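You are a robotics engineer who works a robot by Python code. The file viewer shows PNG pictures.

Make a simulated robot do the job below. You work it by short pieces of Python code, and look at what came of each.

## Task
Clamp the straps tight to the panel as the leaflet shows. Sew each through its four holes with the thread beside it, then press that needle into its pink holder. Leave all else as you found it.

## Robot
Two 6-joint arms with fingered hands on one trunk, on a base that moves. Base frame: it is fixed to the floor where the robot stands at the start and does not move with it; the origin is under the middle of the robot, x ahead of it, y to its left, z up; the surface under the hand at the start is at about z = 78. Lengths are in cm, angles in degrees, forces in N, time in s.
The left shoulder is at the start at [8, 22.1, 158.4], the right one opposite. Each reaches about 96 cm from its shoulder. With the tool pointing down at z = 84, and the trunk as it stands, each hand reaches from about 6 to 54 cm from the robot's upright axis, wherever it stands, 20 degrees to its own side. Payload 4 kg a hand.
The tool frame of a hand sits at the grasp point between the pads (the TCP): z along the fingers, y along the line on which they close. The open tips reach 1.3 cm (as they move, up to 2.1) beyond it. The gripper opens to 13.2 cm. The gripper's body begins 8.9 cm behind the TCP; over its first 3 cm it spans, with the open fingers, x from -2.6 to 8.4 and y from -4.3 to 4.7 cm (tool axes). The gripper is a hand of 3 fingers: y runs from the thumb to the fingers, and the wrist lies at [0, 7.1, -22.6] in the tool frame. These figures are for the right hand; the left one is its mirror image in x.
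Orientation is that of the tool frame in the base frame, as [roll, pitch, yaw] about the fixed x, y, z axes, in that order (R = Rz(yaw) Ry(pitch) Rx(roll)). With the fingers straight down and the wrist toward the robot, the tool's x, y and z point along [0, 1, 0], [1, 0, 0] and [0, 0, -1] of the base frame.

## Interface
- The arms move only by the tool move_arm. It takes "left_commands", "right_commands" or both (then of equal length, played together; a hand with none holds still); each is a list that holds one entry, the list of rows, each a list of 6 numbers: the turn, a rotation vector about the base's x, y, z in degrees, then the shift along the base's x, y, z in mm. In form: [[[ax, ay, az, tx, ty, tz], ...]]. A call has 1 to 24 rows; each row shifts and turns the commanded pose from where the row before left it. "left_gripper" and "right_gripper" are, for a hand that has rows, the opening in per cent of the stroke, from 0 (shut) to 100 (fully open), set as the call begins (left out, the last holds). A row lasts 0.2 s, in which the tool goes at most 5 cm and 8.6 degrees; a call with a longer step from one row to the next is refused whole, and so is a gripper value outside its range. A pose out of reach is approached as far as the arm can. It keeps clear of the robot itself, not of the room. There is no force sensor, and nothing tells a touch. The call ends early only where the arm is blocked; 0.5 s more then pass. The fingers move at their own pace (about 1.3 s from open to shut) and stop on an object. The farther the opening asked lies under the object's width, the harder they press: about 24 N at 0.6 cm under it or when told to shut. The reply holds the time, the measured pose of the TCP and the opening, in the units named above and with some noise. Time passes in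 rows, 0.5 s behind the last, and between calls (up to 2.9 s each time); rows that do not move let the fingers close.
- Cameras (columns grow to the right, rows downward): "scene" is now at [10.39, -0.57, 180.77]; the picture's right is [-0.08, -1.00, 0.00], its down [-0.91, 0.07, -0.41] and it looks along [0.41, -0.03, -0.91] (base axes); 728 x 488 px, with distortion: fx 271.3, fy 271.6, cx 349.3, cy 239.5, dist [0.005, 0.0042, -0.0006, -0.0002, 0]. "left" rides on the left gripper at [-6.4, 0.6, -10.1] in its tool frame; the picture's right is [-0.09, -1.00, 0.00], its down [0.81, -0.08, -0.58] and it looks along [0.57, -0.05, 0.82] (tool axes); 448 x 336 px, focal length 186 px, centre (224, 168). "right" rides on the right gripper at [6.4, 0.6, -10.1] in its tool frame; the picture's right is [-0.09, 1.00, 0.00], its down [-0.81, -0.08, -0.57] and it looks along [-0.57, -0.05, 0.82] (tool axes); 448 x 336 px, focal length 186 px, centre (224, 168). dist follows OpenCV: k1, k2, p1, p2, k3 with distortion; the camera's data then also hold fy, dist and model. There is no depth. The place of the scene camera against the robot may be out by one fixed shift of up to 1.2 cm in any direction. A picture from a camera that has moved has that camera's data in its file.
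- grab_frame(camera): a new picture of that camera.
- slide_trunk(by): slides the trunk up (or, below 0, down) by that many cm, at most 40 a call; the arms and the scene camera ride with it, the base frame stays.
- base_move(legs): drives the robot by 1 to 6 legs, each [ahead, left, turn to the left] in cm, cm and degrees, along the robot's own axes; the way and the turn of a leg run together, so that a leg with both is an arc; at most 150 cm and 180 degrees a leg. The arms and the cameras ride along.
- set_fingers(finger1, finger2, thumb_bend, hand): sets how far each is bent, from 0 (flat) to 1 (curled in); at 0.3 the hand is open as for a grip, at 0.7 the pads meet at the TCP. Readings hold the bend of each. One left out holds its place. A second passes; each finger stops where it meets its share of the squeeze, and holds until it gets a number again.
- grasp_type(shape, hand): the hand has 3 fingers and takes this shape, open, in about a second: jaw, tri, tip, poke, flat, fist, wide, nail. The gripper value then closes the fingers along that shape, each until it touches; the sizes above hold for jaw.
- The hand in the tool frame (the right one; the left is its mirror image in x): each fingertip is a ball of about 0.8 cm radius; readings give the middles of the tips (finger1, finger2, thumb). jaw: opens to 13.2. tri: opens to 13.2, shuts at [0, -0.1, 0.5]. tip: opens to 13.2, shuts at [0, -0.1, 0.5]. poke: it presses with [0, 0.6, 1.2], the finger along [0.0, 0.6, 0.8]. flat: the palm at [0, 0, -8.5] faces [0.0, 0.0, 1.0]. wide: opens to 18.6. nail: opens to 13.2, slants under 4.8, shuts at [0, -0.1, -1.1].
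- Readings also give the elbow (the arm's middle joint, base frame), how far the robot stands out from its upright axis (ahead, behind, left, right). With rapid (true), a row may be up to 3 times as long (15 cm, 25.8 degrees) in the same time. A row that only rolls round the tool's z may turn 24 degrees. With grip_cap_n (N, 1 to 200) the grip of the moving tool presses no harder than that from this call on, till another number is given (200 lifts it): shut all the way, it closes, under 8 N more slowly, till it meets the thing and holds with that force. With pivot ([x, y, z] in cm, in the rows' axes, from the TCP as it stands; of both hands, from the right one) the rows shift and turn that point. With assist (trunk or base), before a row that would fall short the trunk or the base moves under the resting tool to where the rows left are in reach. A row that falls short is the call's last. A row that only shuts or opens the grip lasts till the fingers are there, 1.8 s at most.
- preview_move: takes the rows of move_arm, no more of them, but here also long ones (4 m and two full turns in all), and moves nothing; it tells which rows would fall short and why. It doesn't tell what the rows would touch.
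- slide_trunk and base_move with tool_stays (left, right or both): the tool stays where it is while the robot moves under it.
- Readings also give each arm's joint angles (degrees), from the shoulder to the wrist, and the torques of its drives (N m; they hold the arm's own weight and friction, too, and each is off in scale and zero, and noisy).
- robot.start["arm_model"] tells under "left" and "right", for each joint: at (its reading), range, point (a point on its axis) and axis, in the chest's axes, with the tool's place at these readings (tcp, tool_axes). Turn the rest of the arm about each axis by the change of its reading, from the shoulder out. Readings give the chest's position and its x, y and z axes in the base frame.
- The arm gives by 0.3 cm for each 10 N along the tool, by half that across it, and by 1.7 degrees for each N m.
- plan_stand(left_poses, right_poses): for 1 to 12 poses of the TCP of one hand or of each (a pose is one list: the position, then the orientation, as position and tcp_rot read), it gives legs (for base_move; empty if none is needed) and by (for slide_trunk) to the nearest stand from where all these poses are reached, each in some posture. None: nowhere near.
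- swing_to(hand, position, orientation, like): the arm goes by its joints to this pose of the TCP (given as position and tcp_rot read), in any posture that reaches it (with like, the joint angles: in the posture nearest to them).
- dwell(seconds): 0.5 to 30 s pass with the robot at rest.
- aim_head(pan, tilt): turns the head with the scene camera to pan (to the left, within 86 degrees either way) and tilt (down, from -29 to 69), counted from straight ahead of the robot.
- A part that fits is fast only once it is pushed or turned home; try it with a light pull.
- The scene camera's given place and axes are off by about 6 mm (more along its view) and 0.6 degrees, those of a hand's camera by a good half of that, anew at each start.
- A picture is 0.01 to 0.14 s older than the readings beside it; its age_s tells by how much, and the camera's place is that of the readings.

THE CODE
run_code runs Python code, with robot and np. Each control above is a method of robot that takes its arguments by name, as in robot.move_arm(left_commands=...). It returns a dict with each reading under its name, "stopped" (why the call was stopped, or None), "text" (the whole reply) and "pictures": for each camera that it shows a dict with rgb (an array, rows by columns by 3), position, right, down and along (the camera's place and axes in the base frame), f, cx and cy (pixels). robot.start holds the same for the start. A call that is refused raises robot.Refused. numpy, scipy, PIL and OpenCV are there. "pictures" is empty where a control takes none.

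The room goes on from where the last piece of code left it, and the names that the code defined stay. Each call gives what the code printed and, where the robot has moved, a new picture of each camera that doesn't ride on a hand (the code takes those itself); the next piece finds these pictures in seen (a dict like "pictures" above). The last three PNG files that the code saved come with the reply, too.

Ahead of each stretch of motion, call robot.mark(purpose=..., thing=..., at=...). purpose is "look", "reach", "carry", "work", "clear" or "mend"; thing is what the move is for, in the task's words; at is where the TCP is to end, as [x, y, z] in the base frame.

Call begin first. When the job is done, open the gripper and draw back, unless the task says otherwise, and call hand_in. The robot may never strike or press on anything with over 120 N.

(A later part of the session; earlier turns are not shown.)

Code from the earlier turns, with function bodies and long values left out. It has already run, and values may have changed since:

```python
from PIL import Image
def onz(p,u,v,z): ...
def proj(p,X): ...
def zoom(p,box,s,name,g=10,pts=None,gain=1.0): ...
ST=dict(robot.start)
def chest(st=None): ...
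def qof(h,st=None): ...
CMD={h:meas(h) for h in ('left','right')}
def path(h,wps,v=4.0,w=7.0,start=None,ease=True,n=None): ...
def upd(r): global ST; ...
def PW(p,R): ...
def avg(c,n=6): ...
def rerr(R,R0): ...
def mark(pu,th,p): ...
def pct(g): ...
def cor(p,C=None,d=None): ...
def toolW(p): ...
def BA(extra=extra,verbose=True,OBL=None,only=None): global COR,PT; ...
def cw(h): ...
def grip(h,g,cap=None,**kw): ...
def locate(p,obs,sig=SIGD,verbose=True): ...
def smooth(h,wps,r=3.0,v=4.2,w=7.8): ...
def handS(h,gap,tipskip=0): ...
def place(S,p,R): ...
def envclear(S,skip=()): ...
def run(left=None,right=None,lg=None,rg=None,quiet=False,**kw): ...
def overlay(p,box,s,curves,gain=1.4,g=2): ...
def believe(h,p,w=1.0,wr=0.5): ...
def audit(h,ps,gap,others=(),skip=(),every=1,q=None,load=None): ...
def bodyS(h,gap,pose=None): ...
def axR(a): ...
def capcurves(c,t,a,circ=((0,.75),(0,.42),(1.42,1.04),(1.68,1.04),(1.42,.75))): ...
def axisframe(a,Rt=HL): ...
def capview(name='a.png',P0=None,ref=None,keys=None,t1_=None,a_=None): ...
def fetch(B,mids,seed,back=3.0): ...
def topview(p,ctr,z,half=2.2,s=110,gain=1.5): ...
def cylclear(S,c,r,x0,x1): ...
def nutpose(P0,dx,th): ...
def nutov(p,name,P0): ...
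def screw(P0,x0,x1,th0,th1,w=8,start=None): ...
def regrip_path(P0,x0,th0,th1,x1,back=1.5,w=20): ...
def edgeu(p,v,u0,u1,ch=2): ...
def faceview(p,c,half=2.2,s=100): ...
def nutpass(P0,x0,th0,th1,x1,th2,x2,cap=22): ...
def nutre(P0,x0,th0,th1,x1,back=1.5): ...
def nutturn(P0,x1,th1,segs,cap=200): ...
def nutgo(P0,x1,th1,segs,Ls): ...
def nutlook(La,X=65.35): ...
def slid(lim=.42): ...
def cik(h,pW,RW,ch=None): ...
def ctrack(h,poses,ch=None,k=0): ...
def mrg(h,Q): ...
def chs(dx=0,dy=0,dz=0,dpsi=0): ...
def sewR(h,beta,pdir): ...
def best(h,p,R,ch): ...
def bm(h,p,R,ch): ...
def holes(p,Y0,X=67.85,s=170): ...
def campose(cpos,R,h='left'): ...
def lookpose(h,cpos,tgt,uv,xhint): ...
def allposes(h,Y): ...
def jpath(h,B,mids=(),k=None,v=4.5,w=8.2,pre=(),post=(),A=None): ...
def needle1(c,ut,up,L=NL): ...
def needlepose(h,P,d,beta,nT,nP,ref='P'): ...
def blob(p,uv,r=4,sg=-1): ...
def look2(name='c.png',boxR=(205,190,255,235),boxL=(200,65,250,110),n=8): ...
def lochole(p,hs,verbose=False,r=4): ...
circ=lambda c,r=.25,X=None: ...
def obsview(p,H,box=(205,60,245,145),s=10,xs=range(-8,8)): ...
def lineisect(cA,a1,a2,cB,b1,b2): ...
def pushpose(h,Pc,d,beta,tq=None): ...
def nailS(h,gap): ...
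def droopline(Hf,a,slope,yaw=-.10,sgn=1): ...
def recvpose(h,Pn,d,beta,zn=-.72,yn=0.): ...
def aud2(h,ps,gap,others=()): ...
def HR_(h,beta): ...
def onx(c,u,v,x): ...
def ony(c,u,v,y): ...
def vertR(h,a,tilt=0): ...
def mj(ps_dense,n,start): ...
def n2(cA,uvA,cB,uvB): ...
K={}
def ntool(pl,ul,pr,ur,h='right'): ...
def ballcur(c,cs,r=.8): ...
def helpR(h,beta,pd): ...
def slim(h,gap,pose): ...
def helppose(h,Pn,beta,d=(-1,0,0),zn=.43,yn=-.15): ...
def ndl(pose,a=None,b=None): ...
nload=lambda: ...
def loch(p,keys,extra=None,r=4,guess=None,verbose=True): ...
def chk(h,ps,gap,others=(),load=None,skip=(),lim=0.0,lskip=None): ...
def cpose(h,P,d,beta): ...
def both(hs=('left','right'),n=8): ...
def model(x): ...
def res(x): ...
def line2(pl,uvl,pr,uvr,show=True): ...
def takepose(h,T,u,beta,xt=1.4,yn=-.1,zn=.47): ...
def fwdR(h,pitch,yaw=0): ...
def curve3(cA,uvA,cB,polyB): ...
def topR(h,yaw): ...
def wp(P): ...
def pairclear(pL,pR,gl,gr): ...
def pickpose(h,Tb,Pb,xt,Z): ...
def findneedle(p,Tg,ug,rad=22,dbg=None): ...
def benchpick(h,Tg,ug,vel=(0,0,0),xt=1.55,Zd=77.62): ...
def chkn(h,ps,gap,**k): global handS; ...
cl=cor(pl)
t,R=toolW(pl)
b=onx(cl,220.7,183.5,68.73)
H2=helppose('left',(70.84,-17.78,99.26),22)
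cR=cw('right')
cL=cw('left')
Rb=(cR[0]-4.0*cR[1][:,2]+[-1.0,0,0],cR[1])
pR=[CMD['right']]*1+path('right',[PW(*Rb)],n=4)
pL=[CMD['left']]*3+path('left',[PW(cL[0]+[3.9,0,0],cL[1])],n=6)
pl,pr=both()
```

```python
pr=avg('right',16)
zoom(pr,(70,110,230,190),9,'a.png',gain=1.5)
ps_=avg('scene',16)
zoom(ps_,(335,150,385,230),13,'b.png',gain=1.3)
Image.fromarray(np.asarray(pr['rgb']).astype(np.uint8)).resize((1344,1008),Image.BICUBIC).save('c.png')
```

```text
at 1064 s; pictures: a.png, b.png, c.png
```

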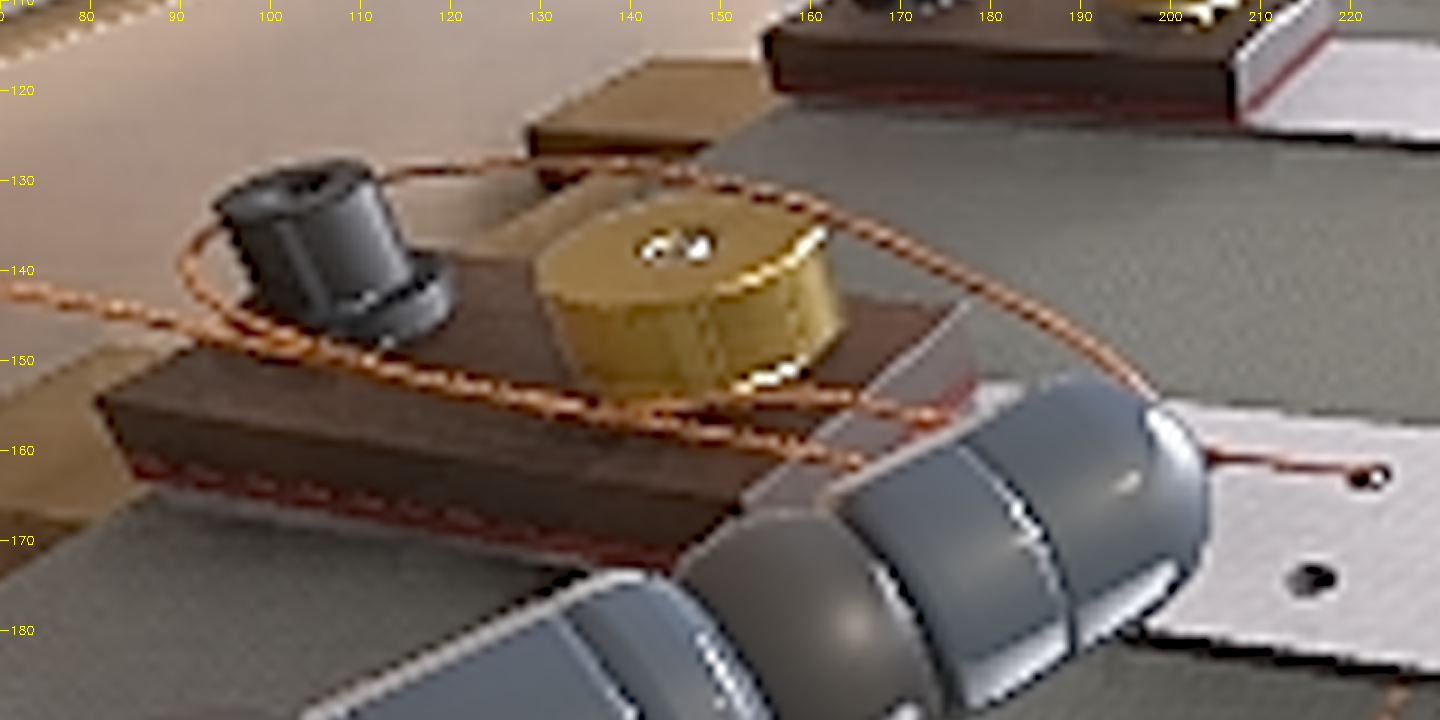

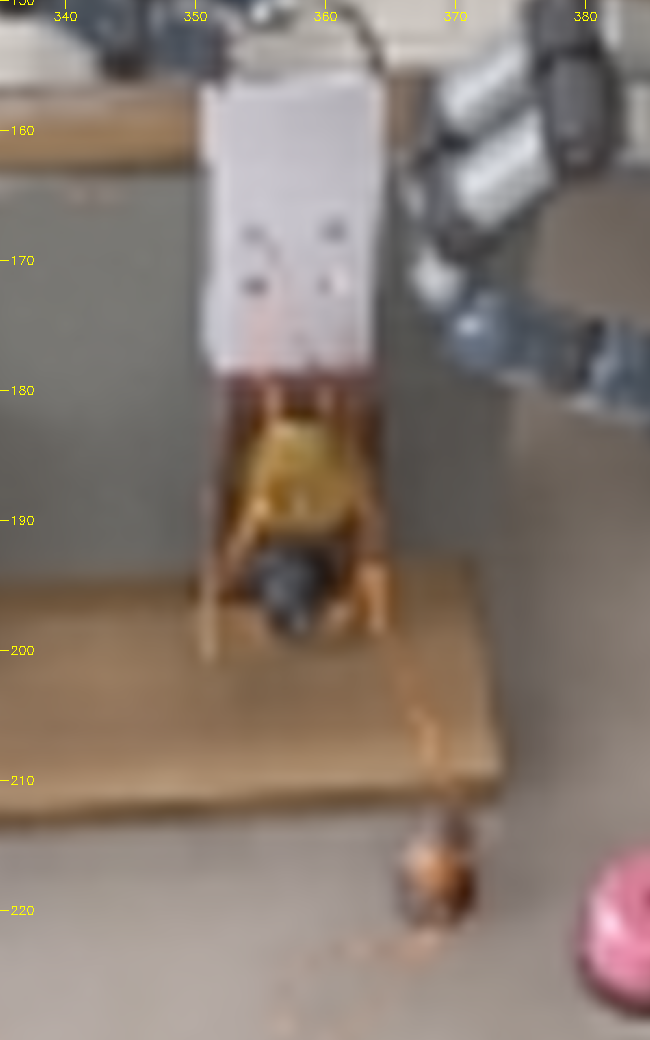

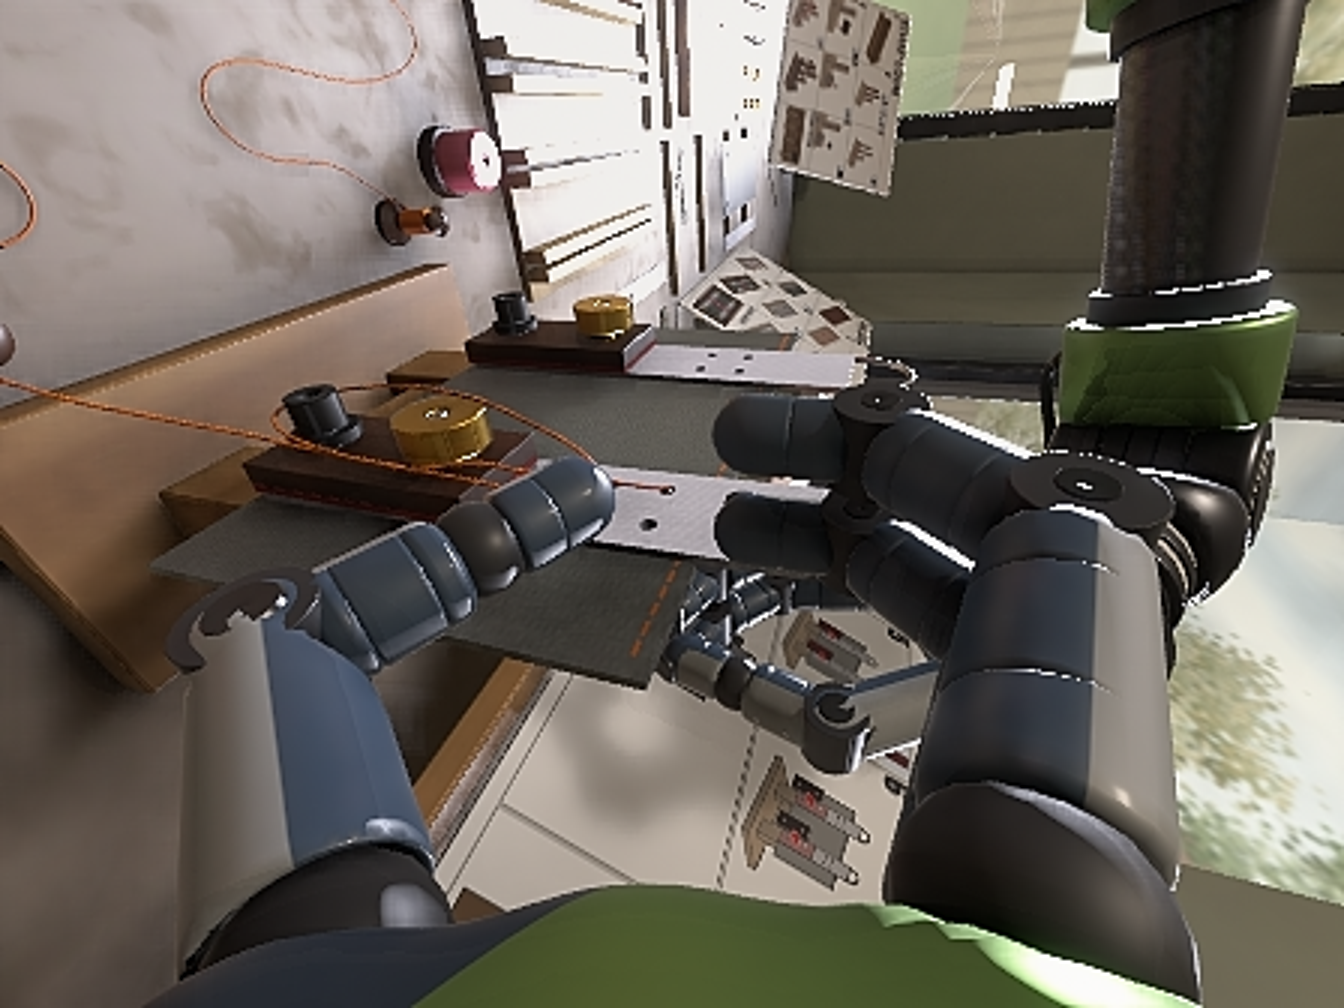

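```python
pr['d']=np.zeros(6)
locate(pr,{'sRa':(222,162.9),'sRb':(215.7,174.2),'RuT':(145.2,137.2)})
ps_['d']=np.zeros(6)
locate(ps_,{'sRa':(354.5,168.0),'sRb':(360.5,167.7),'sRc':(354.6,172.0),'sRd':(360.2,171.8)})
cr,cs=cor(pr),cor(ps_)
print(cr['position'],cs['position'])
for uv in [(198,154),(182,142),(165,134),(140,128.5),(113,129.5),(94,135),(90.5,140),(100,147),(120,152),(135,155),(160,154),(176,156.5)]:
    print(uv,[ (ony(cr,*uv,y).round(1).tolist(),proj(cs,ony(cr,*uv,y)).round(1).tolist()) for y in ((-17.6,-17,-16.3) if uv[1]<141 or uv[0]>180 else (-18.5,-19.5,-20.2))])
```

```text
locate [ 0.05  0.09  0.09  0.08 -0.04 -0.01] res px [ 0.  -0.1 -0.2  0.   0.6  0.1]
locate [ 0.01 -0.    0.01 -0.03 -0.06 -0.02] res px [ 0.   0.1  0.   0.  -0.1  0.   0.2 -0.2]
[ 58.57 -30.97 104.46] [ 15.09 -12.33 163.54]
(198, 154) [([67.2, -17.6, 96.9], [354.5, 174.9]), ([67.6, -17.0, 96.5], [352.5, 174.7]), ([68.1, -16.3, 96.1], [350.1, 174.4])]
(182, 142) [([66.1, -17.6, 95.4], [354.7, 180.8]), ([66.4, -17.0, 95.0], [352.7, 180.8]), ([66.8, -16.3, 94.5], [350.3, 180.9])]
(165, 134) [([65.4, -17.6, 93.8], [354.8, 185.8]), ([65.7, -17.0, 93.3], [352.8, 186.0]), ([66.1, -16.3, 92.7], [350.5, 186.3])]
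(140, 128.5) [([65.1, -17.6, 91.1], [354.7, 191.8]), ([65.4, -17.0, 90.5], [352.7, 192.3]), ([65.7, -16.3, 89.8], [350.5, 192.8])]
(113, 129.5) [([65.4, -17.6, 87.5], [354.4, 197.2]), ([65.7, -17.0, 86.8], [352.5, 197.8]), ([66.1, -16.3, 85.9], [350.3, 198.5])]
(94, 135) [([66.3, -17.6, 84.3], [354.1, 200.2]), ([66.6, -17.0, 83.4], [352.2, 200.9]), ([67.0, -16.3, 82.4], [350.1, 201.7])]
(90.5, 140) [([67.0, -17.6, 83.4], [353.9, 200.1]), ([67.3, -17.0, 82.4], [352.0, 200.7]), ([67.8, -16.3, 81.3], [349.9, 201.5])]
(100, 147) [([67.1, -18.5, 85.7], [356.6, 195.7]), ([66.5, -19.5, 87.2], [359.8, 194.7]), ([66.0, -20.2, 88.2], [362.2, 194.0])]
(120, 152) [([67.5, -18.5, 88.3], [356.7, 190.5]), ([66.8, -19.5, 89.6], [360.0, 189.8]), ([66.3, -20.2, 90.5], [362.4, 189.4])]
(135, 155) [([67.6, -18.5, 90.1], [356.8, 186.8]), ([66.9, -19.5, 91.3], [360.2, 186.4]), ([66.4, -20.2, 92.1], [362.6, 186.1])]
(160, 154) [([67.1, -18.5, 93.3], [357.2, 182.1]), ([66.4, -19.5, 94.2], [360.6, 182.0]), ([66.0, -20.2, 94.8], [363.1, 181.9])]
(176, 156.5) [([67.2, -18.5, 95.0], [357.3, 178.6]), ([66.5, -19.5, 95.8], [360.8, 178.7]), ([66.0, -20.2, 96.3], [363.3, 178.8])]
at 1064 s; pictures: none, as the robot has not moved
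```

```python
cs_poly=[(354.7,172),(355.8,178),(356,183),(355.2,188.5),(352,194),(351,201)]
TC=curve3(cr,[(198,154),(190,147.5),(182,142),(174,137.7),(165,134),(152,130.3),(140,128.5),(113,129.5)],cs,cs_poly)
ch=chest()
for p_,y_ in ((56,0),(56,15),(56,25),(65,15),(45,15)):
    R=fwdR('right',p_,y_);P=np.array([66.3,-17.8,95.8])-R@[0,-.15,.43]
    print(p_,y_,P.round(2),best('right',P,R,ch),'%.2f %s'%envclear(place(handS('right',1.8),P,R)),'%.2f %s'%envclear(place(handS('right',-.5),P,R)),np.linalg.norm(rerr(R,cw('right')[1])).round(0))
print(qof('right'))
print(best('right',(71.7,-30,112),vertR('right',50),ch))
```

```text
[ 67.09 -17.81  96.97] 0.0
[ 66.41 -17.92  96.34] 0.1
[ 65.9  -17.96  95.65] 0.0
[ 65.54 -17.96  94.91] 0.0
[ 65.3  -17.85  93.97] 0.1
[ 65.14 -17.64  92.44] 0.0
[ 65.32 -17.08  90.53] 0.1
[ 65.89 -16.65  86.31] 0.0
56 0 [ 65.94 -17.95  96.04] [-15, -4, 109, 36, -50, 75] m37 | [-15, -4, 109, -144, 50, -105] m19 0.04 strapR 0.04 strapR 150.0
56 15 [ 65.99 -18.04  96.04] [-7, -2, 107, 52, -65, 56] m40 | [-7, -2, 107, -128, 65, -124] m36 -0.42 strapR -0.12 strapR 139.0
56 25 [ 66.04 -18.09  96.04] [-2, 1, 103, 59, -77, 47] m38 | [-2, 1, 103, -121, 77, -133] m38 -0.69 strapR -0.20 strapR 131.0
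65 15 [ 65.96 -18.05  95.98] [-6, -5, 105, 60, -58, 42] m42 | [-6, -5, 105, -120, 58, -138] m34 -0.27 strapR 0.02 nutR 134.0
45 15 [ 66.05 -18.02  96.1 ] [-7, 4, 107, 47, -76, 69] m39 | [-7, 4, 107, -133, 76, -111] m30 -0.59 strapR -0.29 strapR 144.0
[   7.    22.3   85.4   33.6 -108.   -87.3]
[19, 16, 90, 92, -98, 16] m16 | [19, 16, 90, -88, 98, -164] m8
at 1064 s; pictures: none, as the robot has not moved
```

```python
RT=fwdR('right',56,3);PTn=np.array([66.25,-17.95,95.85])-RT@[0,-.15,.43]
Tpre=(PTn-2.0*RT[:,2],RT)
print(envclear(place(handS('right',13.2),*cw('right'))))
pR=jpath('right',Tpre,mids=[(.35,(62.3,-21.5,100.3)),(.7,(62.3,-19.2,98.6))],k=0)
oL=bodyS('left',0)
ok=chk('right',pR,2.2,others=[oL]);chk('right',pR[:4],10,others=[oL])
audit('right',pR,2.2,others=[oL],every=2)
```

```text
(np.float64(1.2180948300275596), 'ring2R')
right 20 rows env (np.float64(1.11), 'strapR', array([ 64.7, -21. , 100.5])) other 6.9 load (9, '') margin 8 err 0.00
right 4 rows env (np.float64(1.15), 'ring1R', array([ 64.4, -21.2, 100.5])) other 6.9 load (9, '') margin 8 err 0.00
[ 64.6 -21.1 100.5] [   7.   21.   87.   34. -107.  -84.]  env 1.2 strapR [7.0] 
[ 63.7 -21.5 100.5] [   8.   13.   97.   35. -105.  -67.]  env 1.8 strapR [7.8] 
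[ 62.9 -21.6 100.5] [   8.    6.  105.   36. -101.  -51.]  env 2.6 strapR [8.5] 
[ 62.3 -21.5 100.3] [  6.   0. 111.  37. -95. -34.]  env 3.2 strapR [9.2] 
[ 62.  -20.9  99.9] [  3.  -5. 115.  38. -88. -17.]  env 3.6 strapR [9.7] 
[ 61.9 -20.2  99.3] [ -2.  -8. 116.  37. -79.   1.]  env 3.7 strapR [9.7] 
[ 62.2 -19.4  98.8] [ -7. -10. 117.  37. -71.  19.]  env 3.6 strapR [9.1] 
[ 62.7 -18.8  98.2] [-11.  -9. 116.  36. -65.  37.]  env 3.1 strapR [8.4] 
[ 63.3 -18.5  97.8] [-13.  -8. 115.  36. -59.  54.]  env 2.4 strapR [7.8] 
[ 64.1 -18.3  97.3] [-14.  -6. 114.  38. -55.  69.]  env 1.8 strapR [7.3] 
[ 64.2 -18.2  97.2] [-14.  -6. 113.  39. -54.  72.]  env 1.6 nutR [7.2]
at 1064 s; pictures: none, as the robot has not moved
```

```python
mark('reach','right thread loop, to keep it off the nut',PTn)
upd(robot.grasp_type(shape='jaw',hand='right'))
run(right=pR,rg=pct(2.2))
pl,pr=both();K['a7']=(pl,pr);ps_=avg('scene',8)
pr['d']=np.zeros(6)
print({k:proj(cor(pr),PT[k]).round(1) for k in ['sRa','sRb','sRc','sRd','RuT','RlT']},proj(cor(pr),TC).round(1))
zoom(pr,(160,60,300,240),6,'a.png',gain=1.4,pts=None)
zoom(pl,(150,110,290,250),5,'b.png',gain=1.5)
print(ST['left_fingertips'])
```

```text
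t 1069.7
right W [ 64.25 -18.21  97.16] err [ 0.   -0.01 -0.05] rot err [ 0.21  0.32 -0.01] gap 2.12 q [-13.7  -6.5 114.2  38.5 -54.1  72.7]
{'sRa': array([209.3,  89.5]), 'sRb': array([237.4,  87.5]), 'sRc': array([213.4, 107.7]), 'sRd': array([238.1, 106.2]), 'RuT': array([231.6, 164.1]), 'RlT': array([233.3, 179.3])} [[216.5 120.1]
 [218.8 132.6]
 [220.1 142.9]
 [221.  151.2]
 [220.9 158.6]
 [220.2 166.7]
 [216.7 171.7]
 [217.4 178.5]]
[[-1.21, 0.36, 0.39], [1.14, 0.68, 0.58], [0.01, -0.7, 0.39]]
at 1070 s; pictures: scene, a.png, b.png
```

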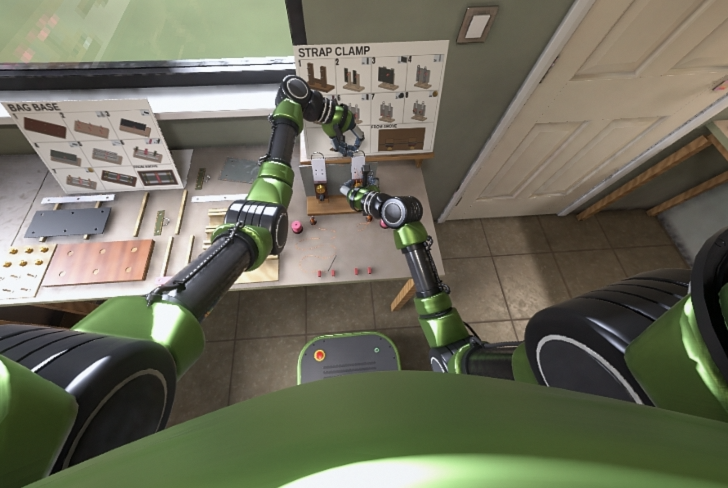

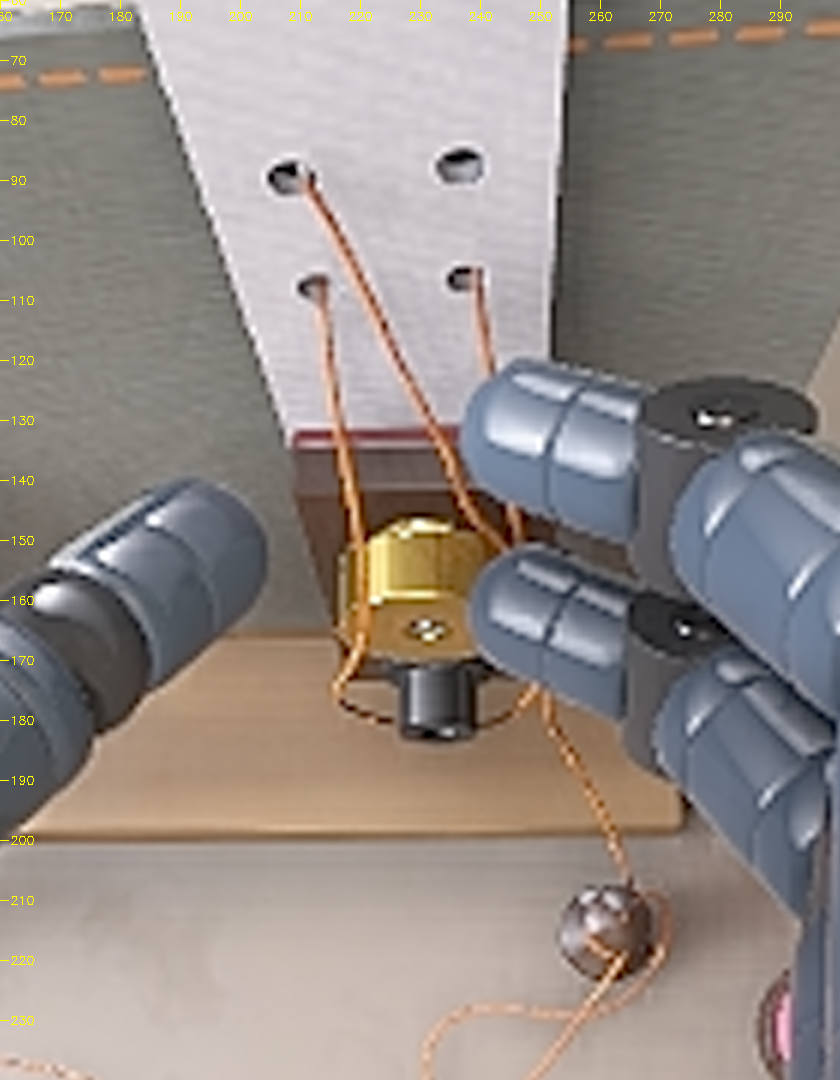

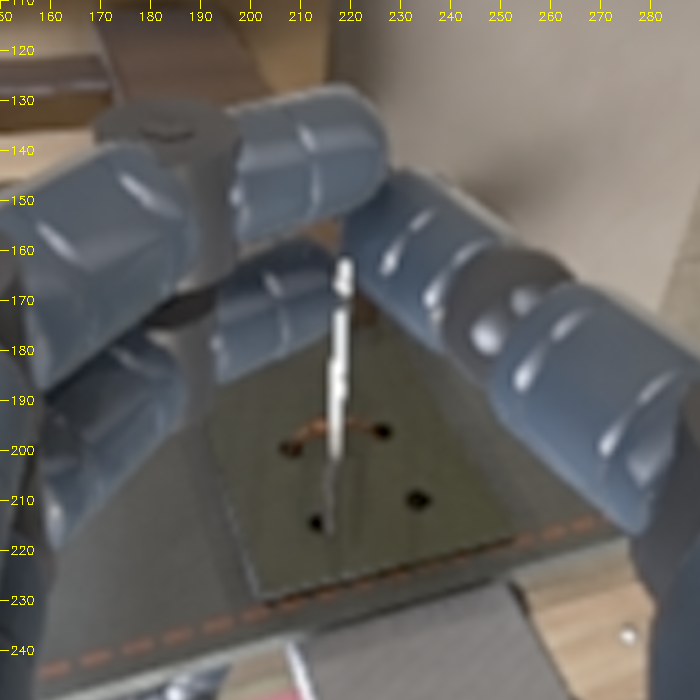

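```python
pr7=K['a7'][1]
locate(pr7,{'sRa':(208.3,89.5),'sRb':(236.7,87.6),'sRc':(212.4,107.8),'sRd':(237.4,106.4),'RuT':(231.0,164.7)})
believe('right',pr7)
pr6=cr
TC2=curve3(cr,[(198,154),(190,147.5),(182,142),(174,137.7),(165,134),(152,130.3)],cor(pr7),[(213.5,107),(215,122),(217,133),(219.5,146),(220.5,155),(220.3,167),(216,175)])
Tg=(PTn+[0,.05,0],RT)
print([(RT.T@(x-Tg[0])).round(2) for x in TC2])
pR=path('right',[PW(*Tg)],n=4)
assert chk('right',pR,1.8,lim=-.15)
run(right=pR,rg=pct(1.8))
grip('right',0,cap=6)
pr=avg('right');K['a8']=pr
zoom(pr,(160,60,300,240),6,'a.png',gain=1.4,pts=None)
```

```text
locate [ 0.04 -0.05 -0.03 -0.01 -0.02 -0.01] res px [ 0.1  0.1 -0.1  0.   0.3  0.1 -0.  -0.  -0.  -0.3]
[ 67.13 -17.74  96.93] 0.3
[ 66.47 -17.83  96.28] 0.1
[ 65.93 -17.91  95.62] 0.2
[ 65.55 -17.93  94.89] 0.1
[ 65.29 -17.88  93.98] 0.2
[ 65.11 -17.7   92.5 ] 0.1
[array([ 1.39, -0.27,  0.56]), array([ 0.48, -0.21,  0.37]), array([-0.37, -0.16,  0.29]), array([-1.18, -0.15,  0.39]), array([-2.08, -0.22,  0.68]), array([-3.41, -0.41,  1.37])]
right 4 rows env (np.float64(-0.01), 'strapR', array([ 65.9, -18.1,  96.1])) other 9.0 load (9, '') margin 35 err 0.01
t 1074.2
right W [ 65.65 -18.05  96.09] err [-0.25  0.02 -0.  ] rot err [ 0.02 -0.15  0.03] gap 1.76 q [-13.5  -4.7 110.4  39.6 -52.4  70.5]
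t 1075.4 gap 0.0 [[1.13, 1.35, 0.5], [-1.29, 0.35, 0.61], [-0.01, -0.62, 0.49]] [0.67, 0.71, 0.7]
at 1075 s; pictures: scene, a.png
```

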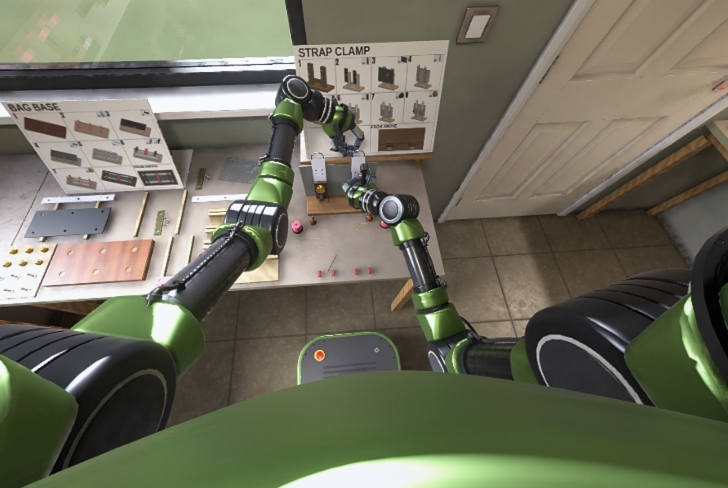

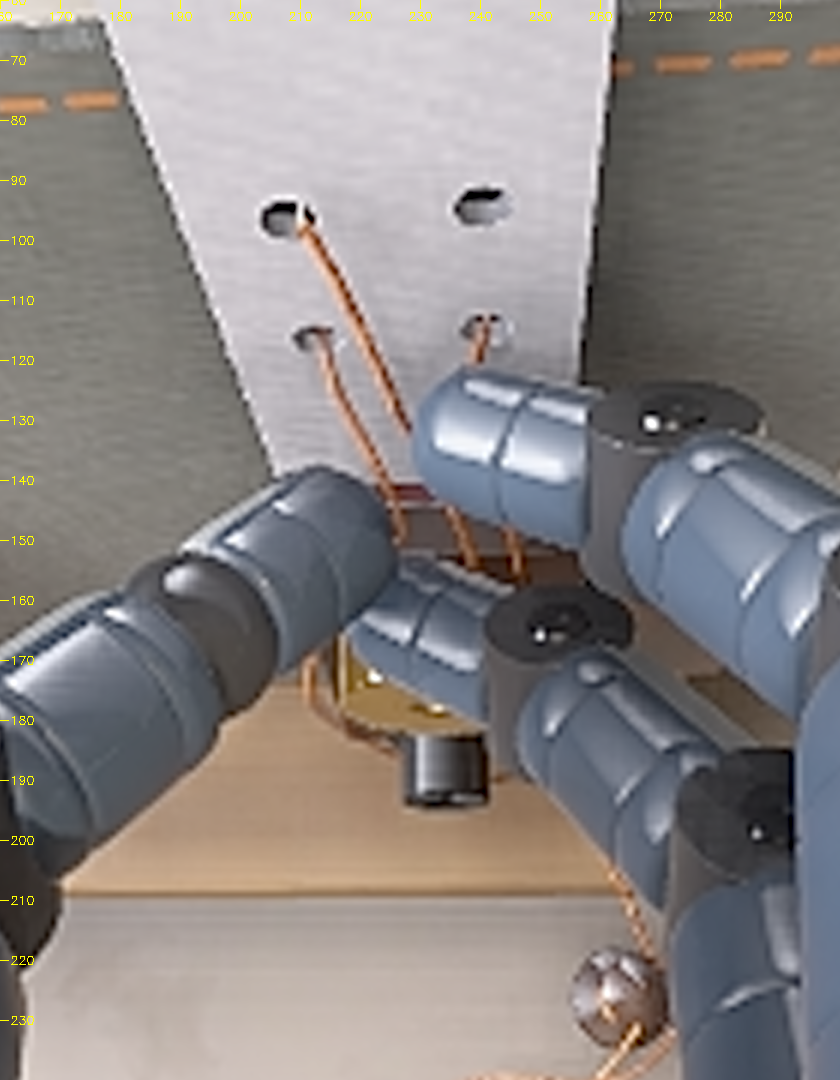

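```python
c=cw('right')
A=(np.array([63.0,-18.2,96.6]),RT)
pR=path('right',[PW(*A)],n=6)
assert chk('right',pR,0,lim=-.15)
mark('work','hold right thread loop clear of the nut',A[0])
run(right=pR)
pr=avg('right');K['a9']=pr;print(ST['right_fingertips'])
zoom(pr,(160,60,300,240),6,'a.png',gain=1.4,pts=None)
ps_=avg('scene',8);zoom(ps_,(335,150,385,230),10,'b.png',gain=1.3)
```

```text
right 6 rows env (np.float64(0.18), 'nutR', array([ 65.8, -18.1,  96.1])) other 9.0 load (9, '') margin 33 err 0.00
t 1077.1
right W [ 62.91 -18.27  96.59] err [-0.09 -0.07 -0.01] rot err [ 0.02 -0.21  0.06] gap 0.0 q [-14.4  -8.8 115.2  38.5 -52.4  71.8]
[[1.21, 1.02, 0.34], [-1.29, 0.35, 0.61], [0.01, -0.35, 0.39]]
at 1078 s; pictures: scene, a.png, b.png
```

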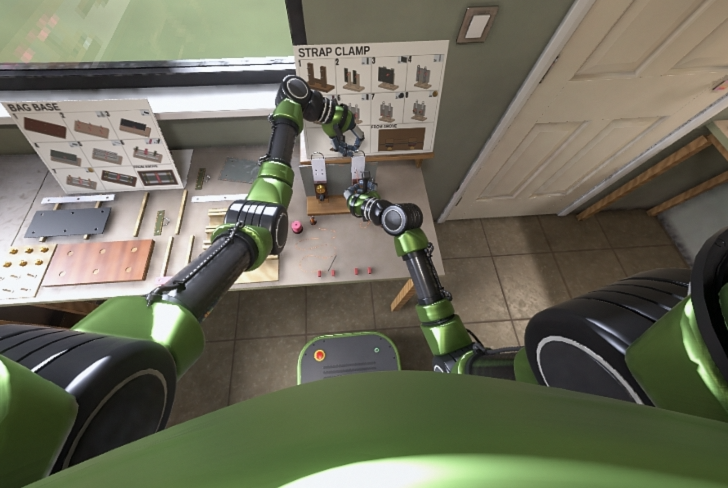

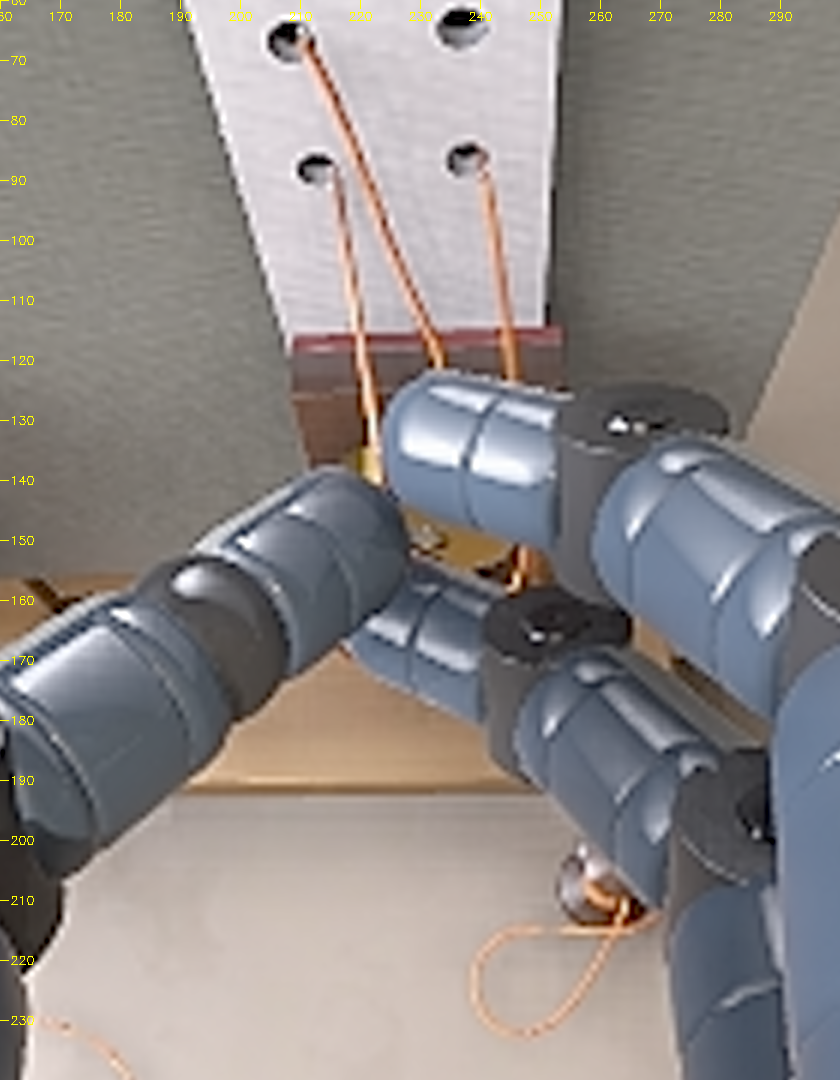

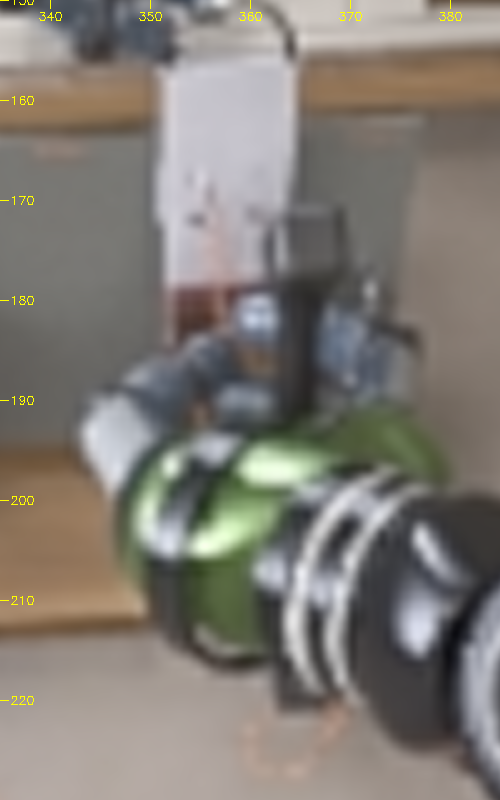

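```python
locate(pr,{'sRa':(208.3,67),'sRb':(237,64.3),'sRc':(212.7,88.3),'sRd':(237.6,86.7),'RuT':(231.0,149.7)})
c9=cor(pr);t,R=toolW(pr)
pin=t+R@[-.6,0,.45];print(pin)
Lc=np.linspace(PT['sRc']+[0,-.2,0],pin,12)
im=overlay(pr,(190,70,270,200),8,[(proj(c9,np.vstack([TC2,TC[-2:]])),(0,255,0)),(proj(c9,Lc),(0,255,255))],g=10)
Image.fromarray(im).save('a.png')
pl=avg('left');zoom(pl,(150,110,290,250),5,'b.png',gain=1.5)
```

```text
locate [ 0.08  0.04 -0.    0.01 -0.03  0.01] res px [ 0.2 -0.1 -0.2  0.4  0.  -0.1 -0.1 -0.2 -0.1 -0.3]
[ 63.03 -18.22  95.84]
at 1081 s; pictures: a.png, b.png
```

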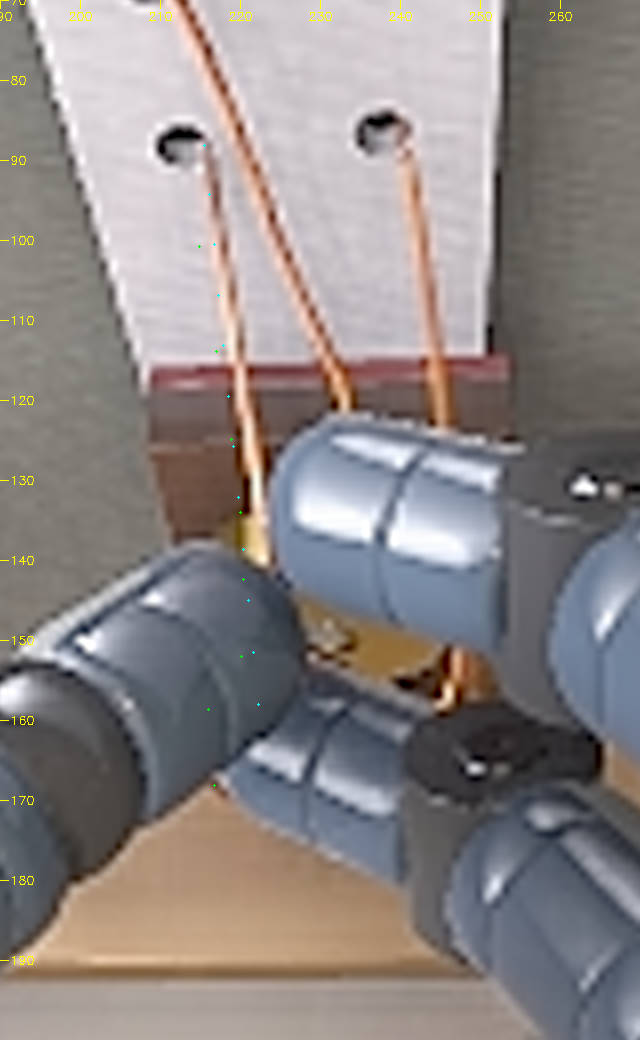

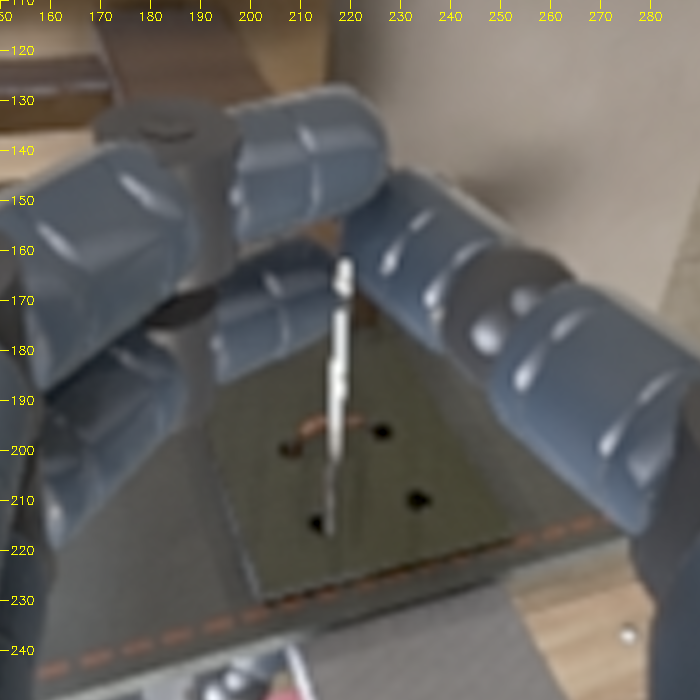

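```python
A=(np.array([62.8,-20.8,96.6]),RT)
pR=path('right',[PW(*A)],n=5)
assert chk('right',pR,0)
mark('work','hold right thread loop clear of the nut',A[0])
run(right=pR)
pr=avg('right');K['a10']=pr;print(ST['right_fingertips'])
zoom(pr,(130,60,300,240),6,'a.png',gain=1.4,pts=None)
ps_=avg('scene',8);zoom(ps_,(335,150,385,230),10,'b.png',gain=1.3)
pl=avg('left');zoom(pl,(180,170,260,240),10,'c.png',gain=1.8)
```

```text
right 5 rows env (np.float64(2.05), 'nutR', array([ 63. , -18.4,  96.6])) other 9.0 load (9, '') margin 32 err 0.01
t 1082.6
right W [ 62.68 -20.75  96.7 ] err [-0.12  0.05  0.1 ] rot err [ 0.11 -0.21  0.13] gap 0.0 q [ -9.9 -10.  116.3  42.3 -55.1  67.7]
[[1.21, 1.02, 0.34], [-1.15, 0.31, 0.6], [0.01, -0.35, 0.39]]
at 1084 s; pictures: scene, a.png, b.png, c.png
```

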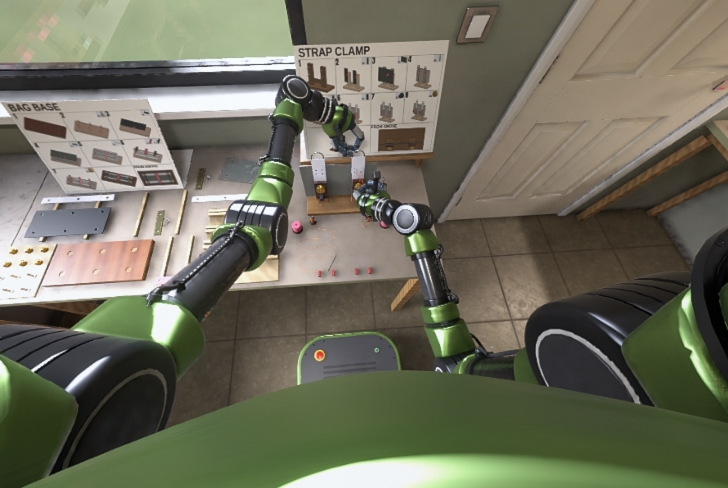

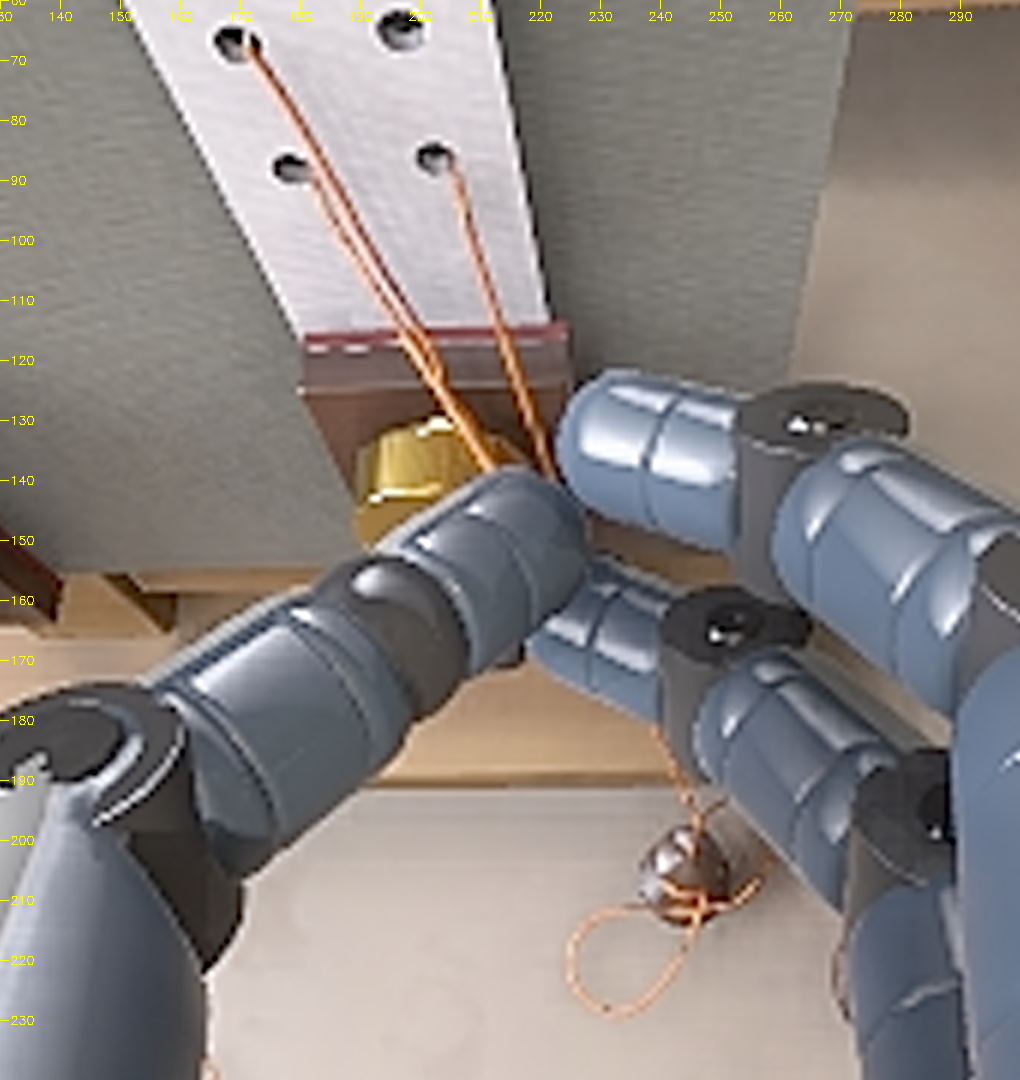

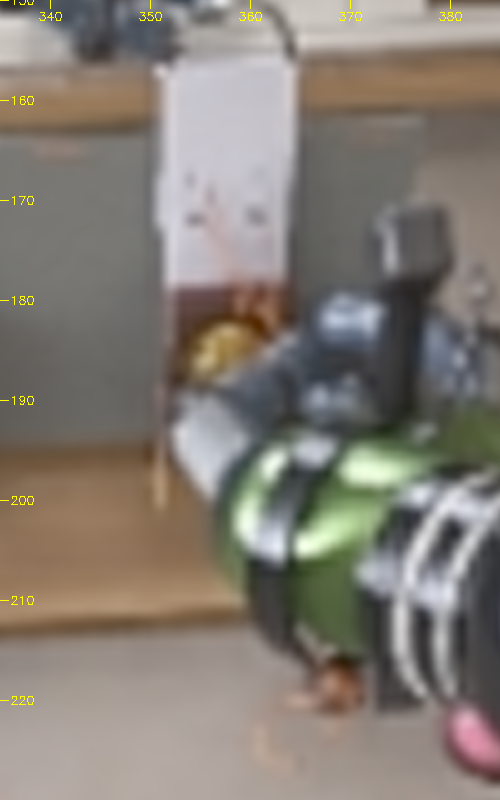

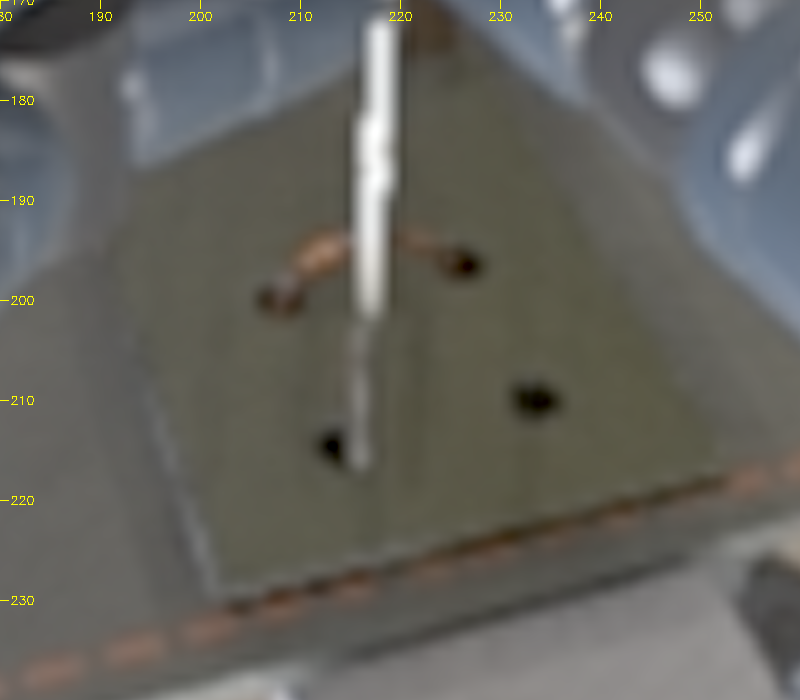

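```python
cL=cw('left');cR=cw('right')
q=np.array([-.6,0,.45]);pin=cR[0]+cR[1]@q
R2=fwdR('right',80,15);B=(pin+[0,0,.6]-R2@q,R2)
pR=path('right',[PW(*B)],n=6)
pL=path('left',[PW(cL[0]+[1.6,0,.1],cL[1])],n=6)
assert chk('right',pR,0) and chk('left',pL,0)
mark('work','pull right needle through hole a',cL[0]+[1.6,0,.1])
run(left=pL,right=pR)
pl,pr=both();K['a11']=(pl,pr);print(ST['right_fingertips'],ST['left_fingertips'])
zoom(pr,(130,60,300,260),5,'a.png',gain=1.4,pts=None)
zoom(pl,(150,110,290,260),6,'b.png',gain=1.6)
```

```text
right 6 rows env (np.float64(2.44), 'nutR', array([ 62.8, -20.8,  96.6])) other 9.0 load (9, '') margin 32 err 0.00
left 6 rows env (np.float64(2.1), 'leaf', array([ 76.3, -17.5,  99.7])) other 9.0 load (9, '') margin 31 err 0.01
t 1085.8
left W [ 76.34 -17.45  99.87] err [-0.    0.03  0.17] rot err [ 0.2 -0.2 -0.1] gap 0.0 q [-11.6  46.5  50.6  60.5 -83.8 101. ]
right W [ 62.36 -20.95  97.17] err [-0.15 -0.06  0.05] rot err [-0.17 -0.06 -0.18] gap 0.0 q [ -1.8 -13.8 106.1  78.9 -53.3  14.7]
[[1.16, 0.83, 0.39], [-1.25, 0.37, 0.53], [-0.05, -0.19, 0.23]] [[-1.21, 0.36, 0.39], [1.14, 0.53, 0.49], [0.03, -0.8, 0.32]]
at 1086 s; pictures: scene, a.png, b.png
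```

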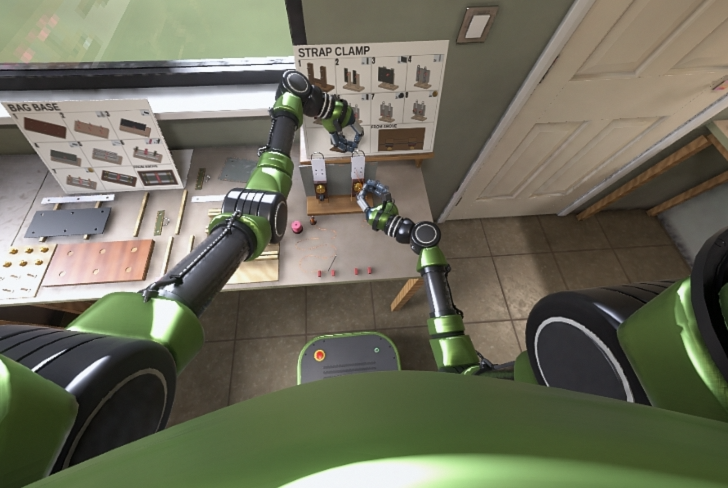

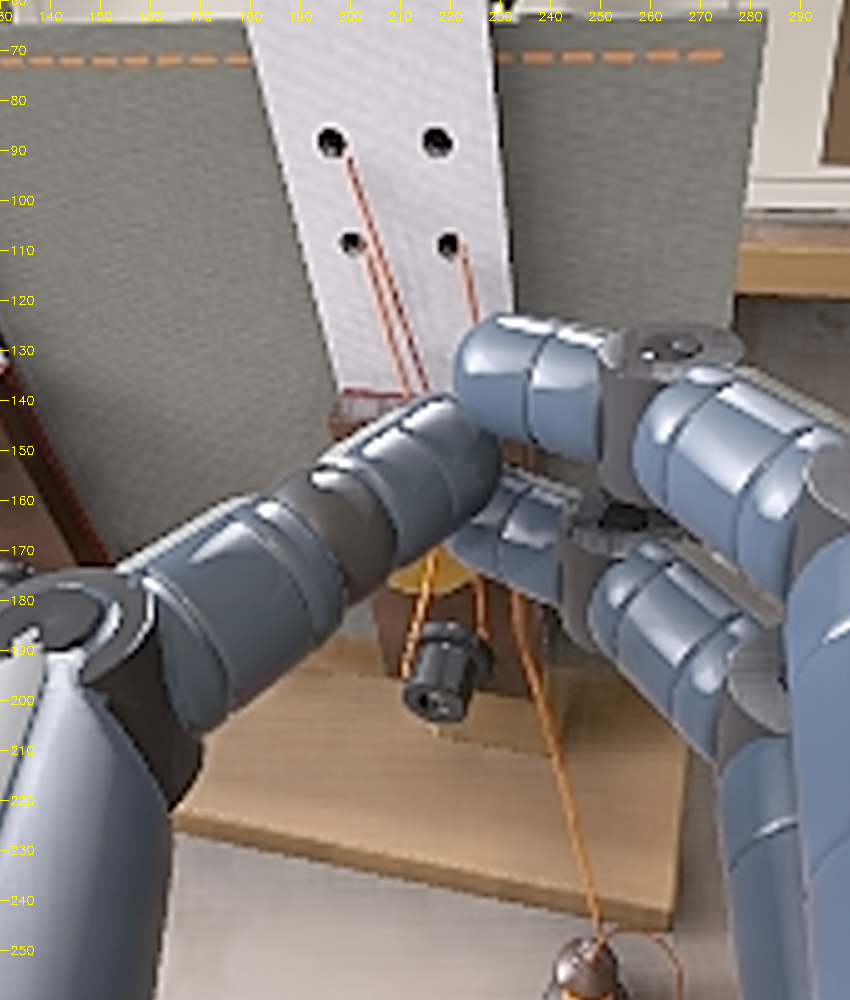

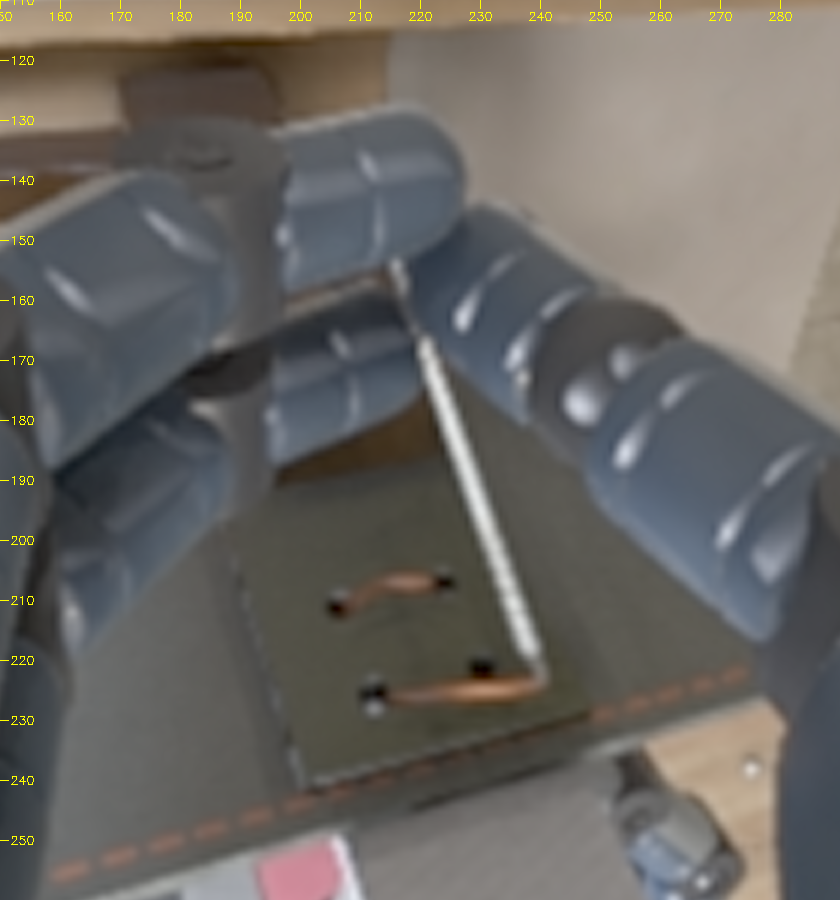

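```python
R2=cw('right')[1];q=np.array([-.6,0,.45])
wps=[(np.array(p)-R2@q,R2) for p in ((60.8,-21.0,92.3),(58.8,-21.0,91.0))]
pR=smooth('right',wps,r=1.5,v=1.2)
assert chk('right',pR,0)
mark('work','lift right thread loop off the cap',wps[-1][0])
run(right=pR)
pl,pr=both();K['a12']=(pl,pr);print(ST['right_fingertips'],ST['left_fingertips'])
zoom(pr,(130,20,300,260),4.5,'a.png',gain=1.4,pts=None)
zoom(pl,(150,110,290,260),5,'b.png',gain=1.6)
ps_=avg('scene',8);zoom(ps_,(335,150,385,230),10,'c.png',gain=1.3)
```

```text
right 7 rows env (np.float64(2.47), 'nutR', array([ 62.3, -20.9,  96.6])) other 9.0 load (9, '') margin 42 err 0.00
t 1087.9
right W [ 58.38 -21.11  91.71] err [-0.09 -0.02  0.04] rot err [-0.18 -0.02 -0.15] gap 0.0 q [ -1.7 -18.5 100.7  86.5 -52.    2.2]
[[1.16, 0.83, 0.39], [-1.25, 0.37, 0.53], [-0.05, -0.19, 0.23]] [[-1.21, 0.36, 0.39], [1.17, 0.54, 0.49], [0.03, -0.8, 0.32]]
at 1089 s; pictures: scene, a.png, b.png, c.png
```

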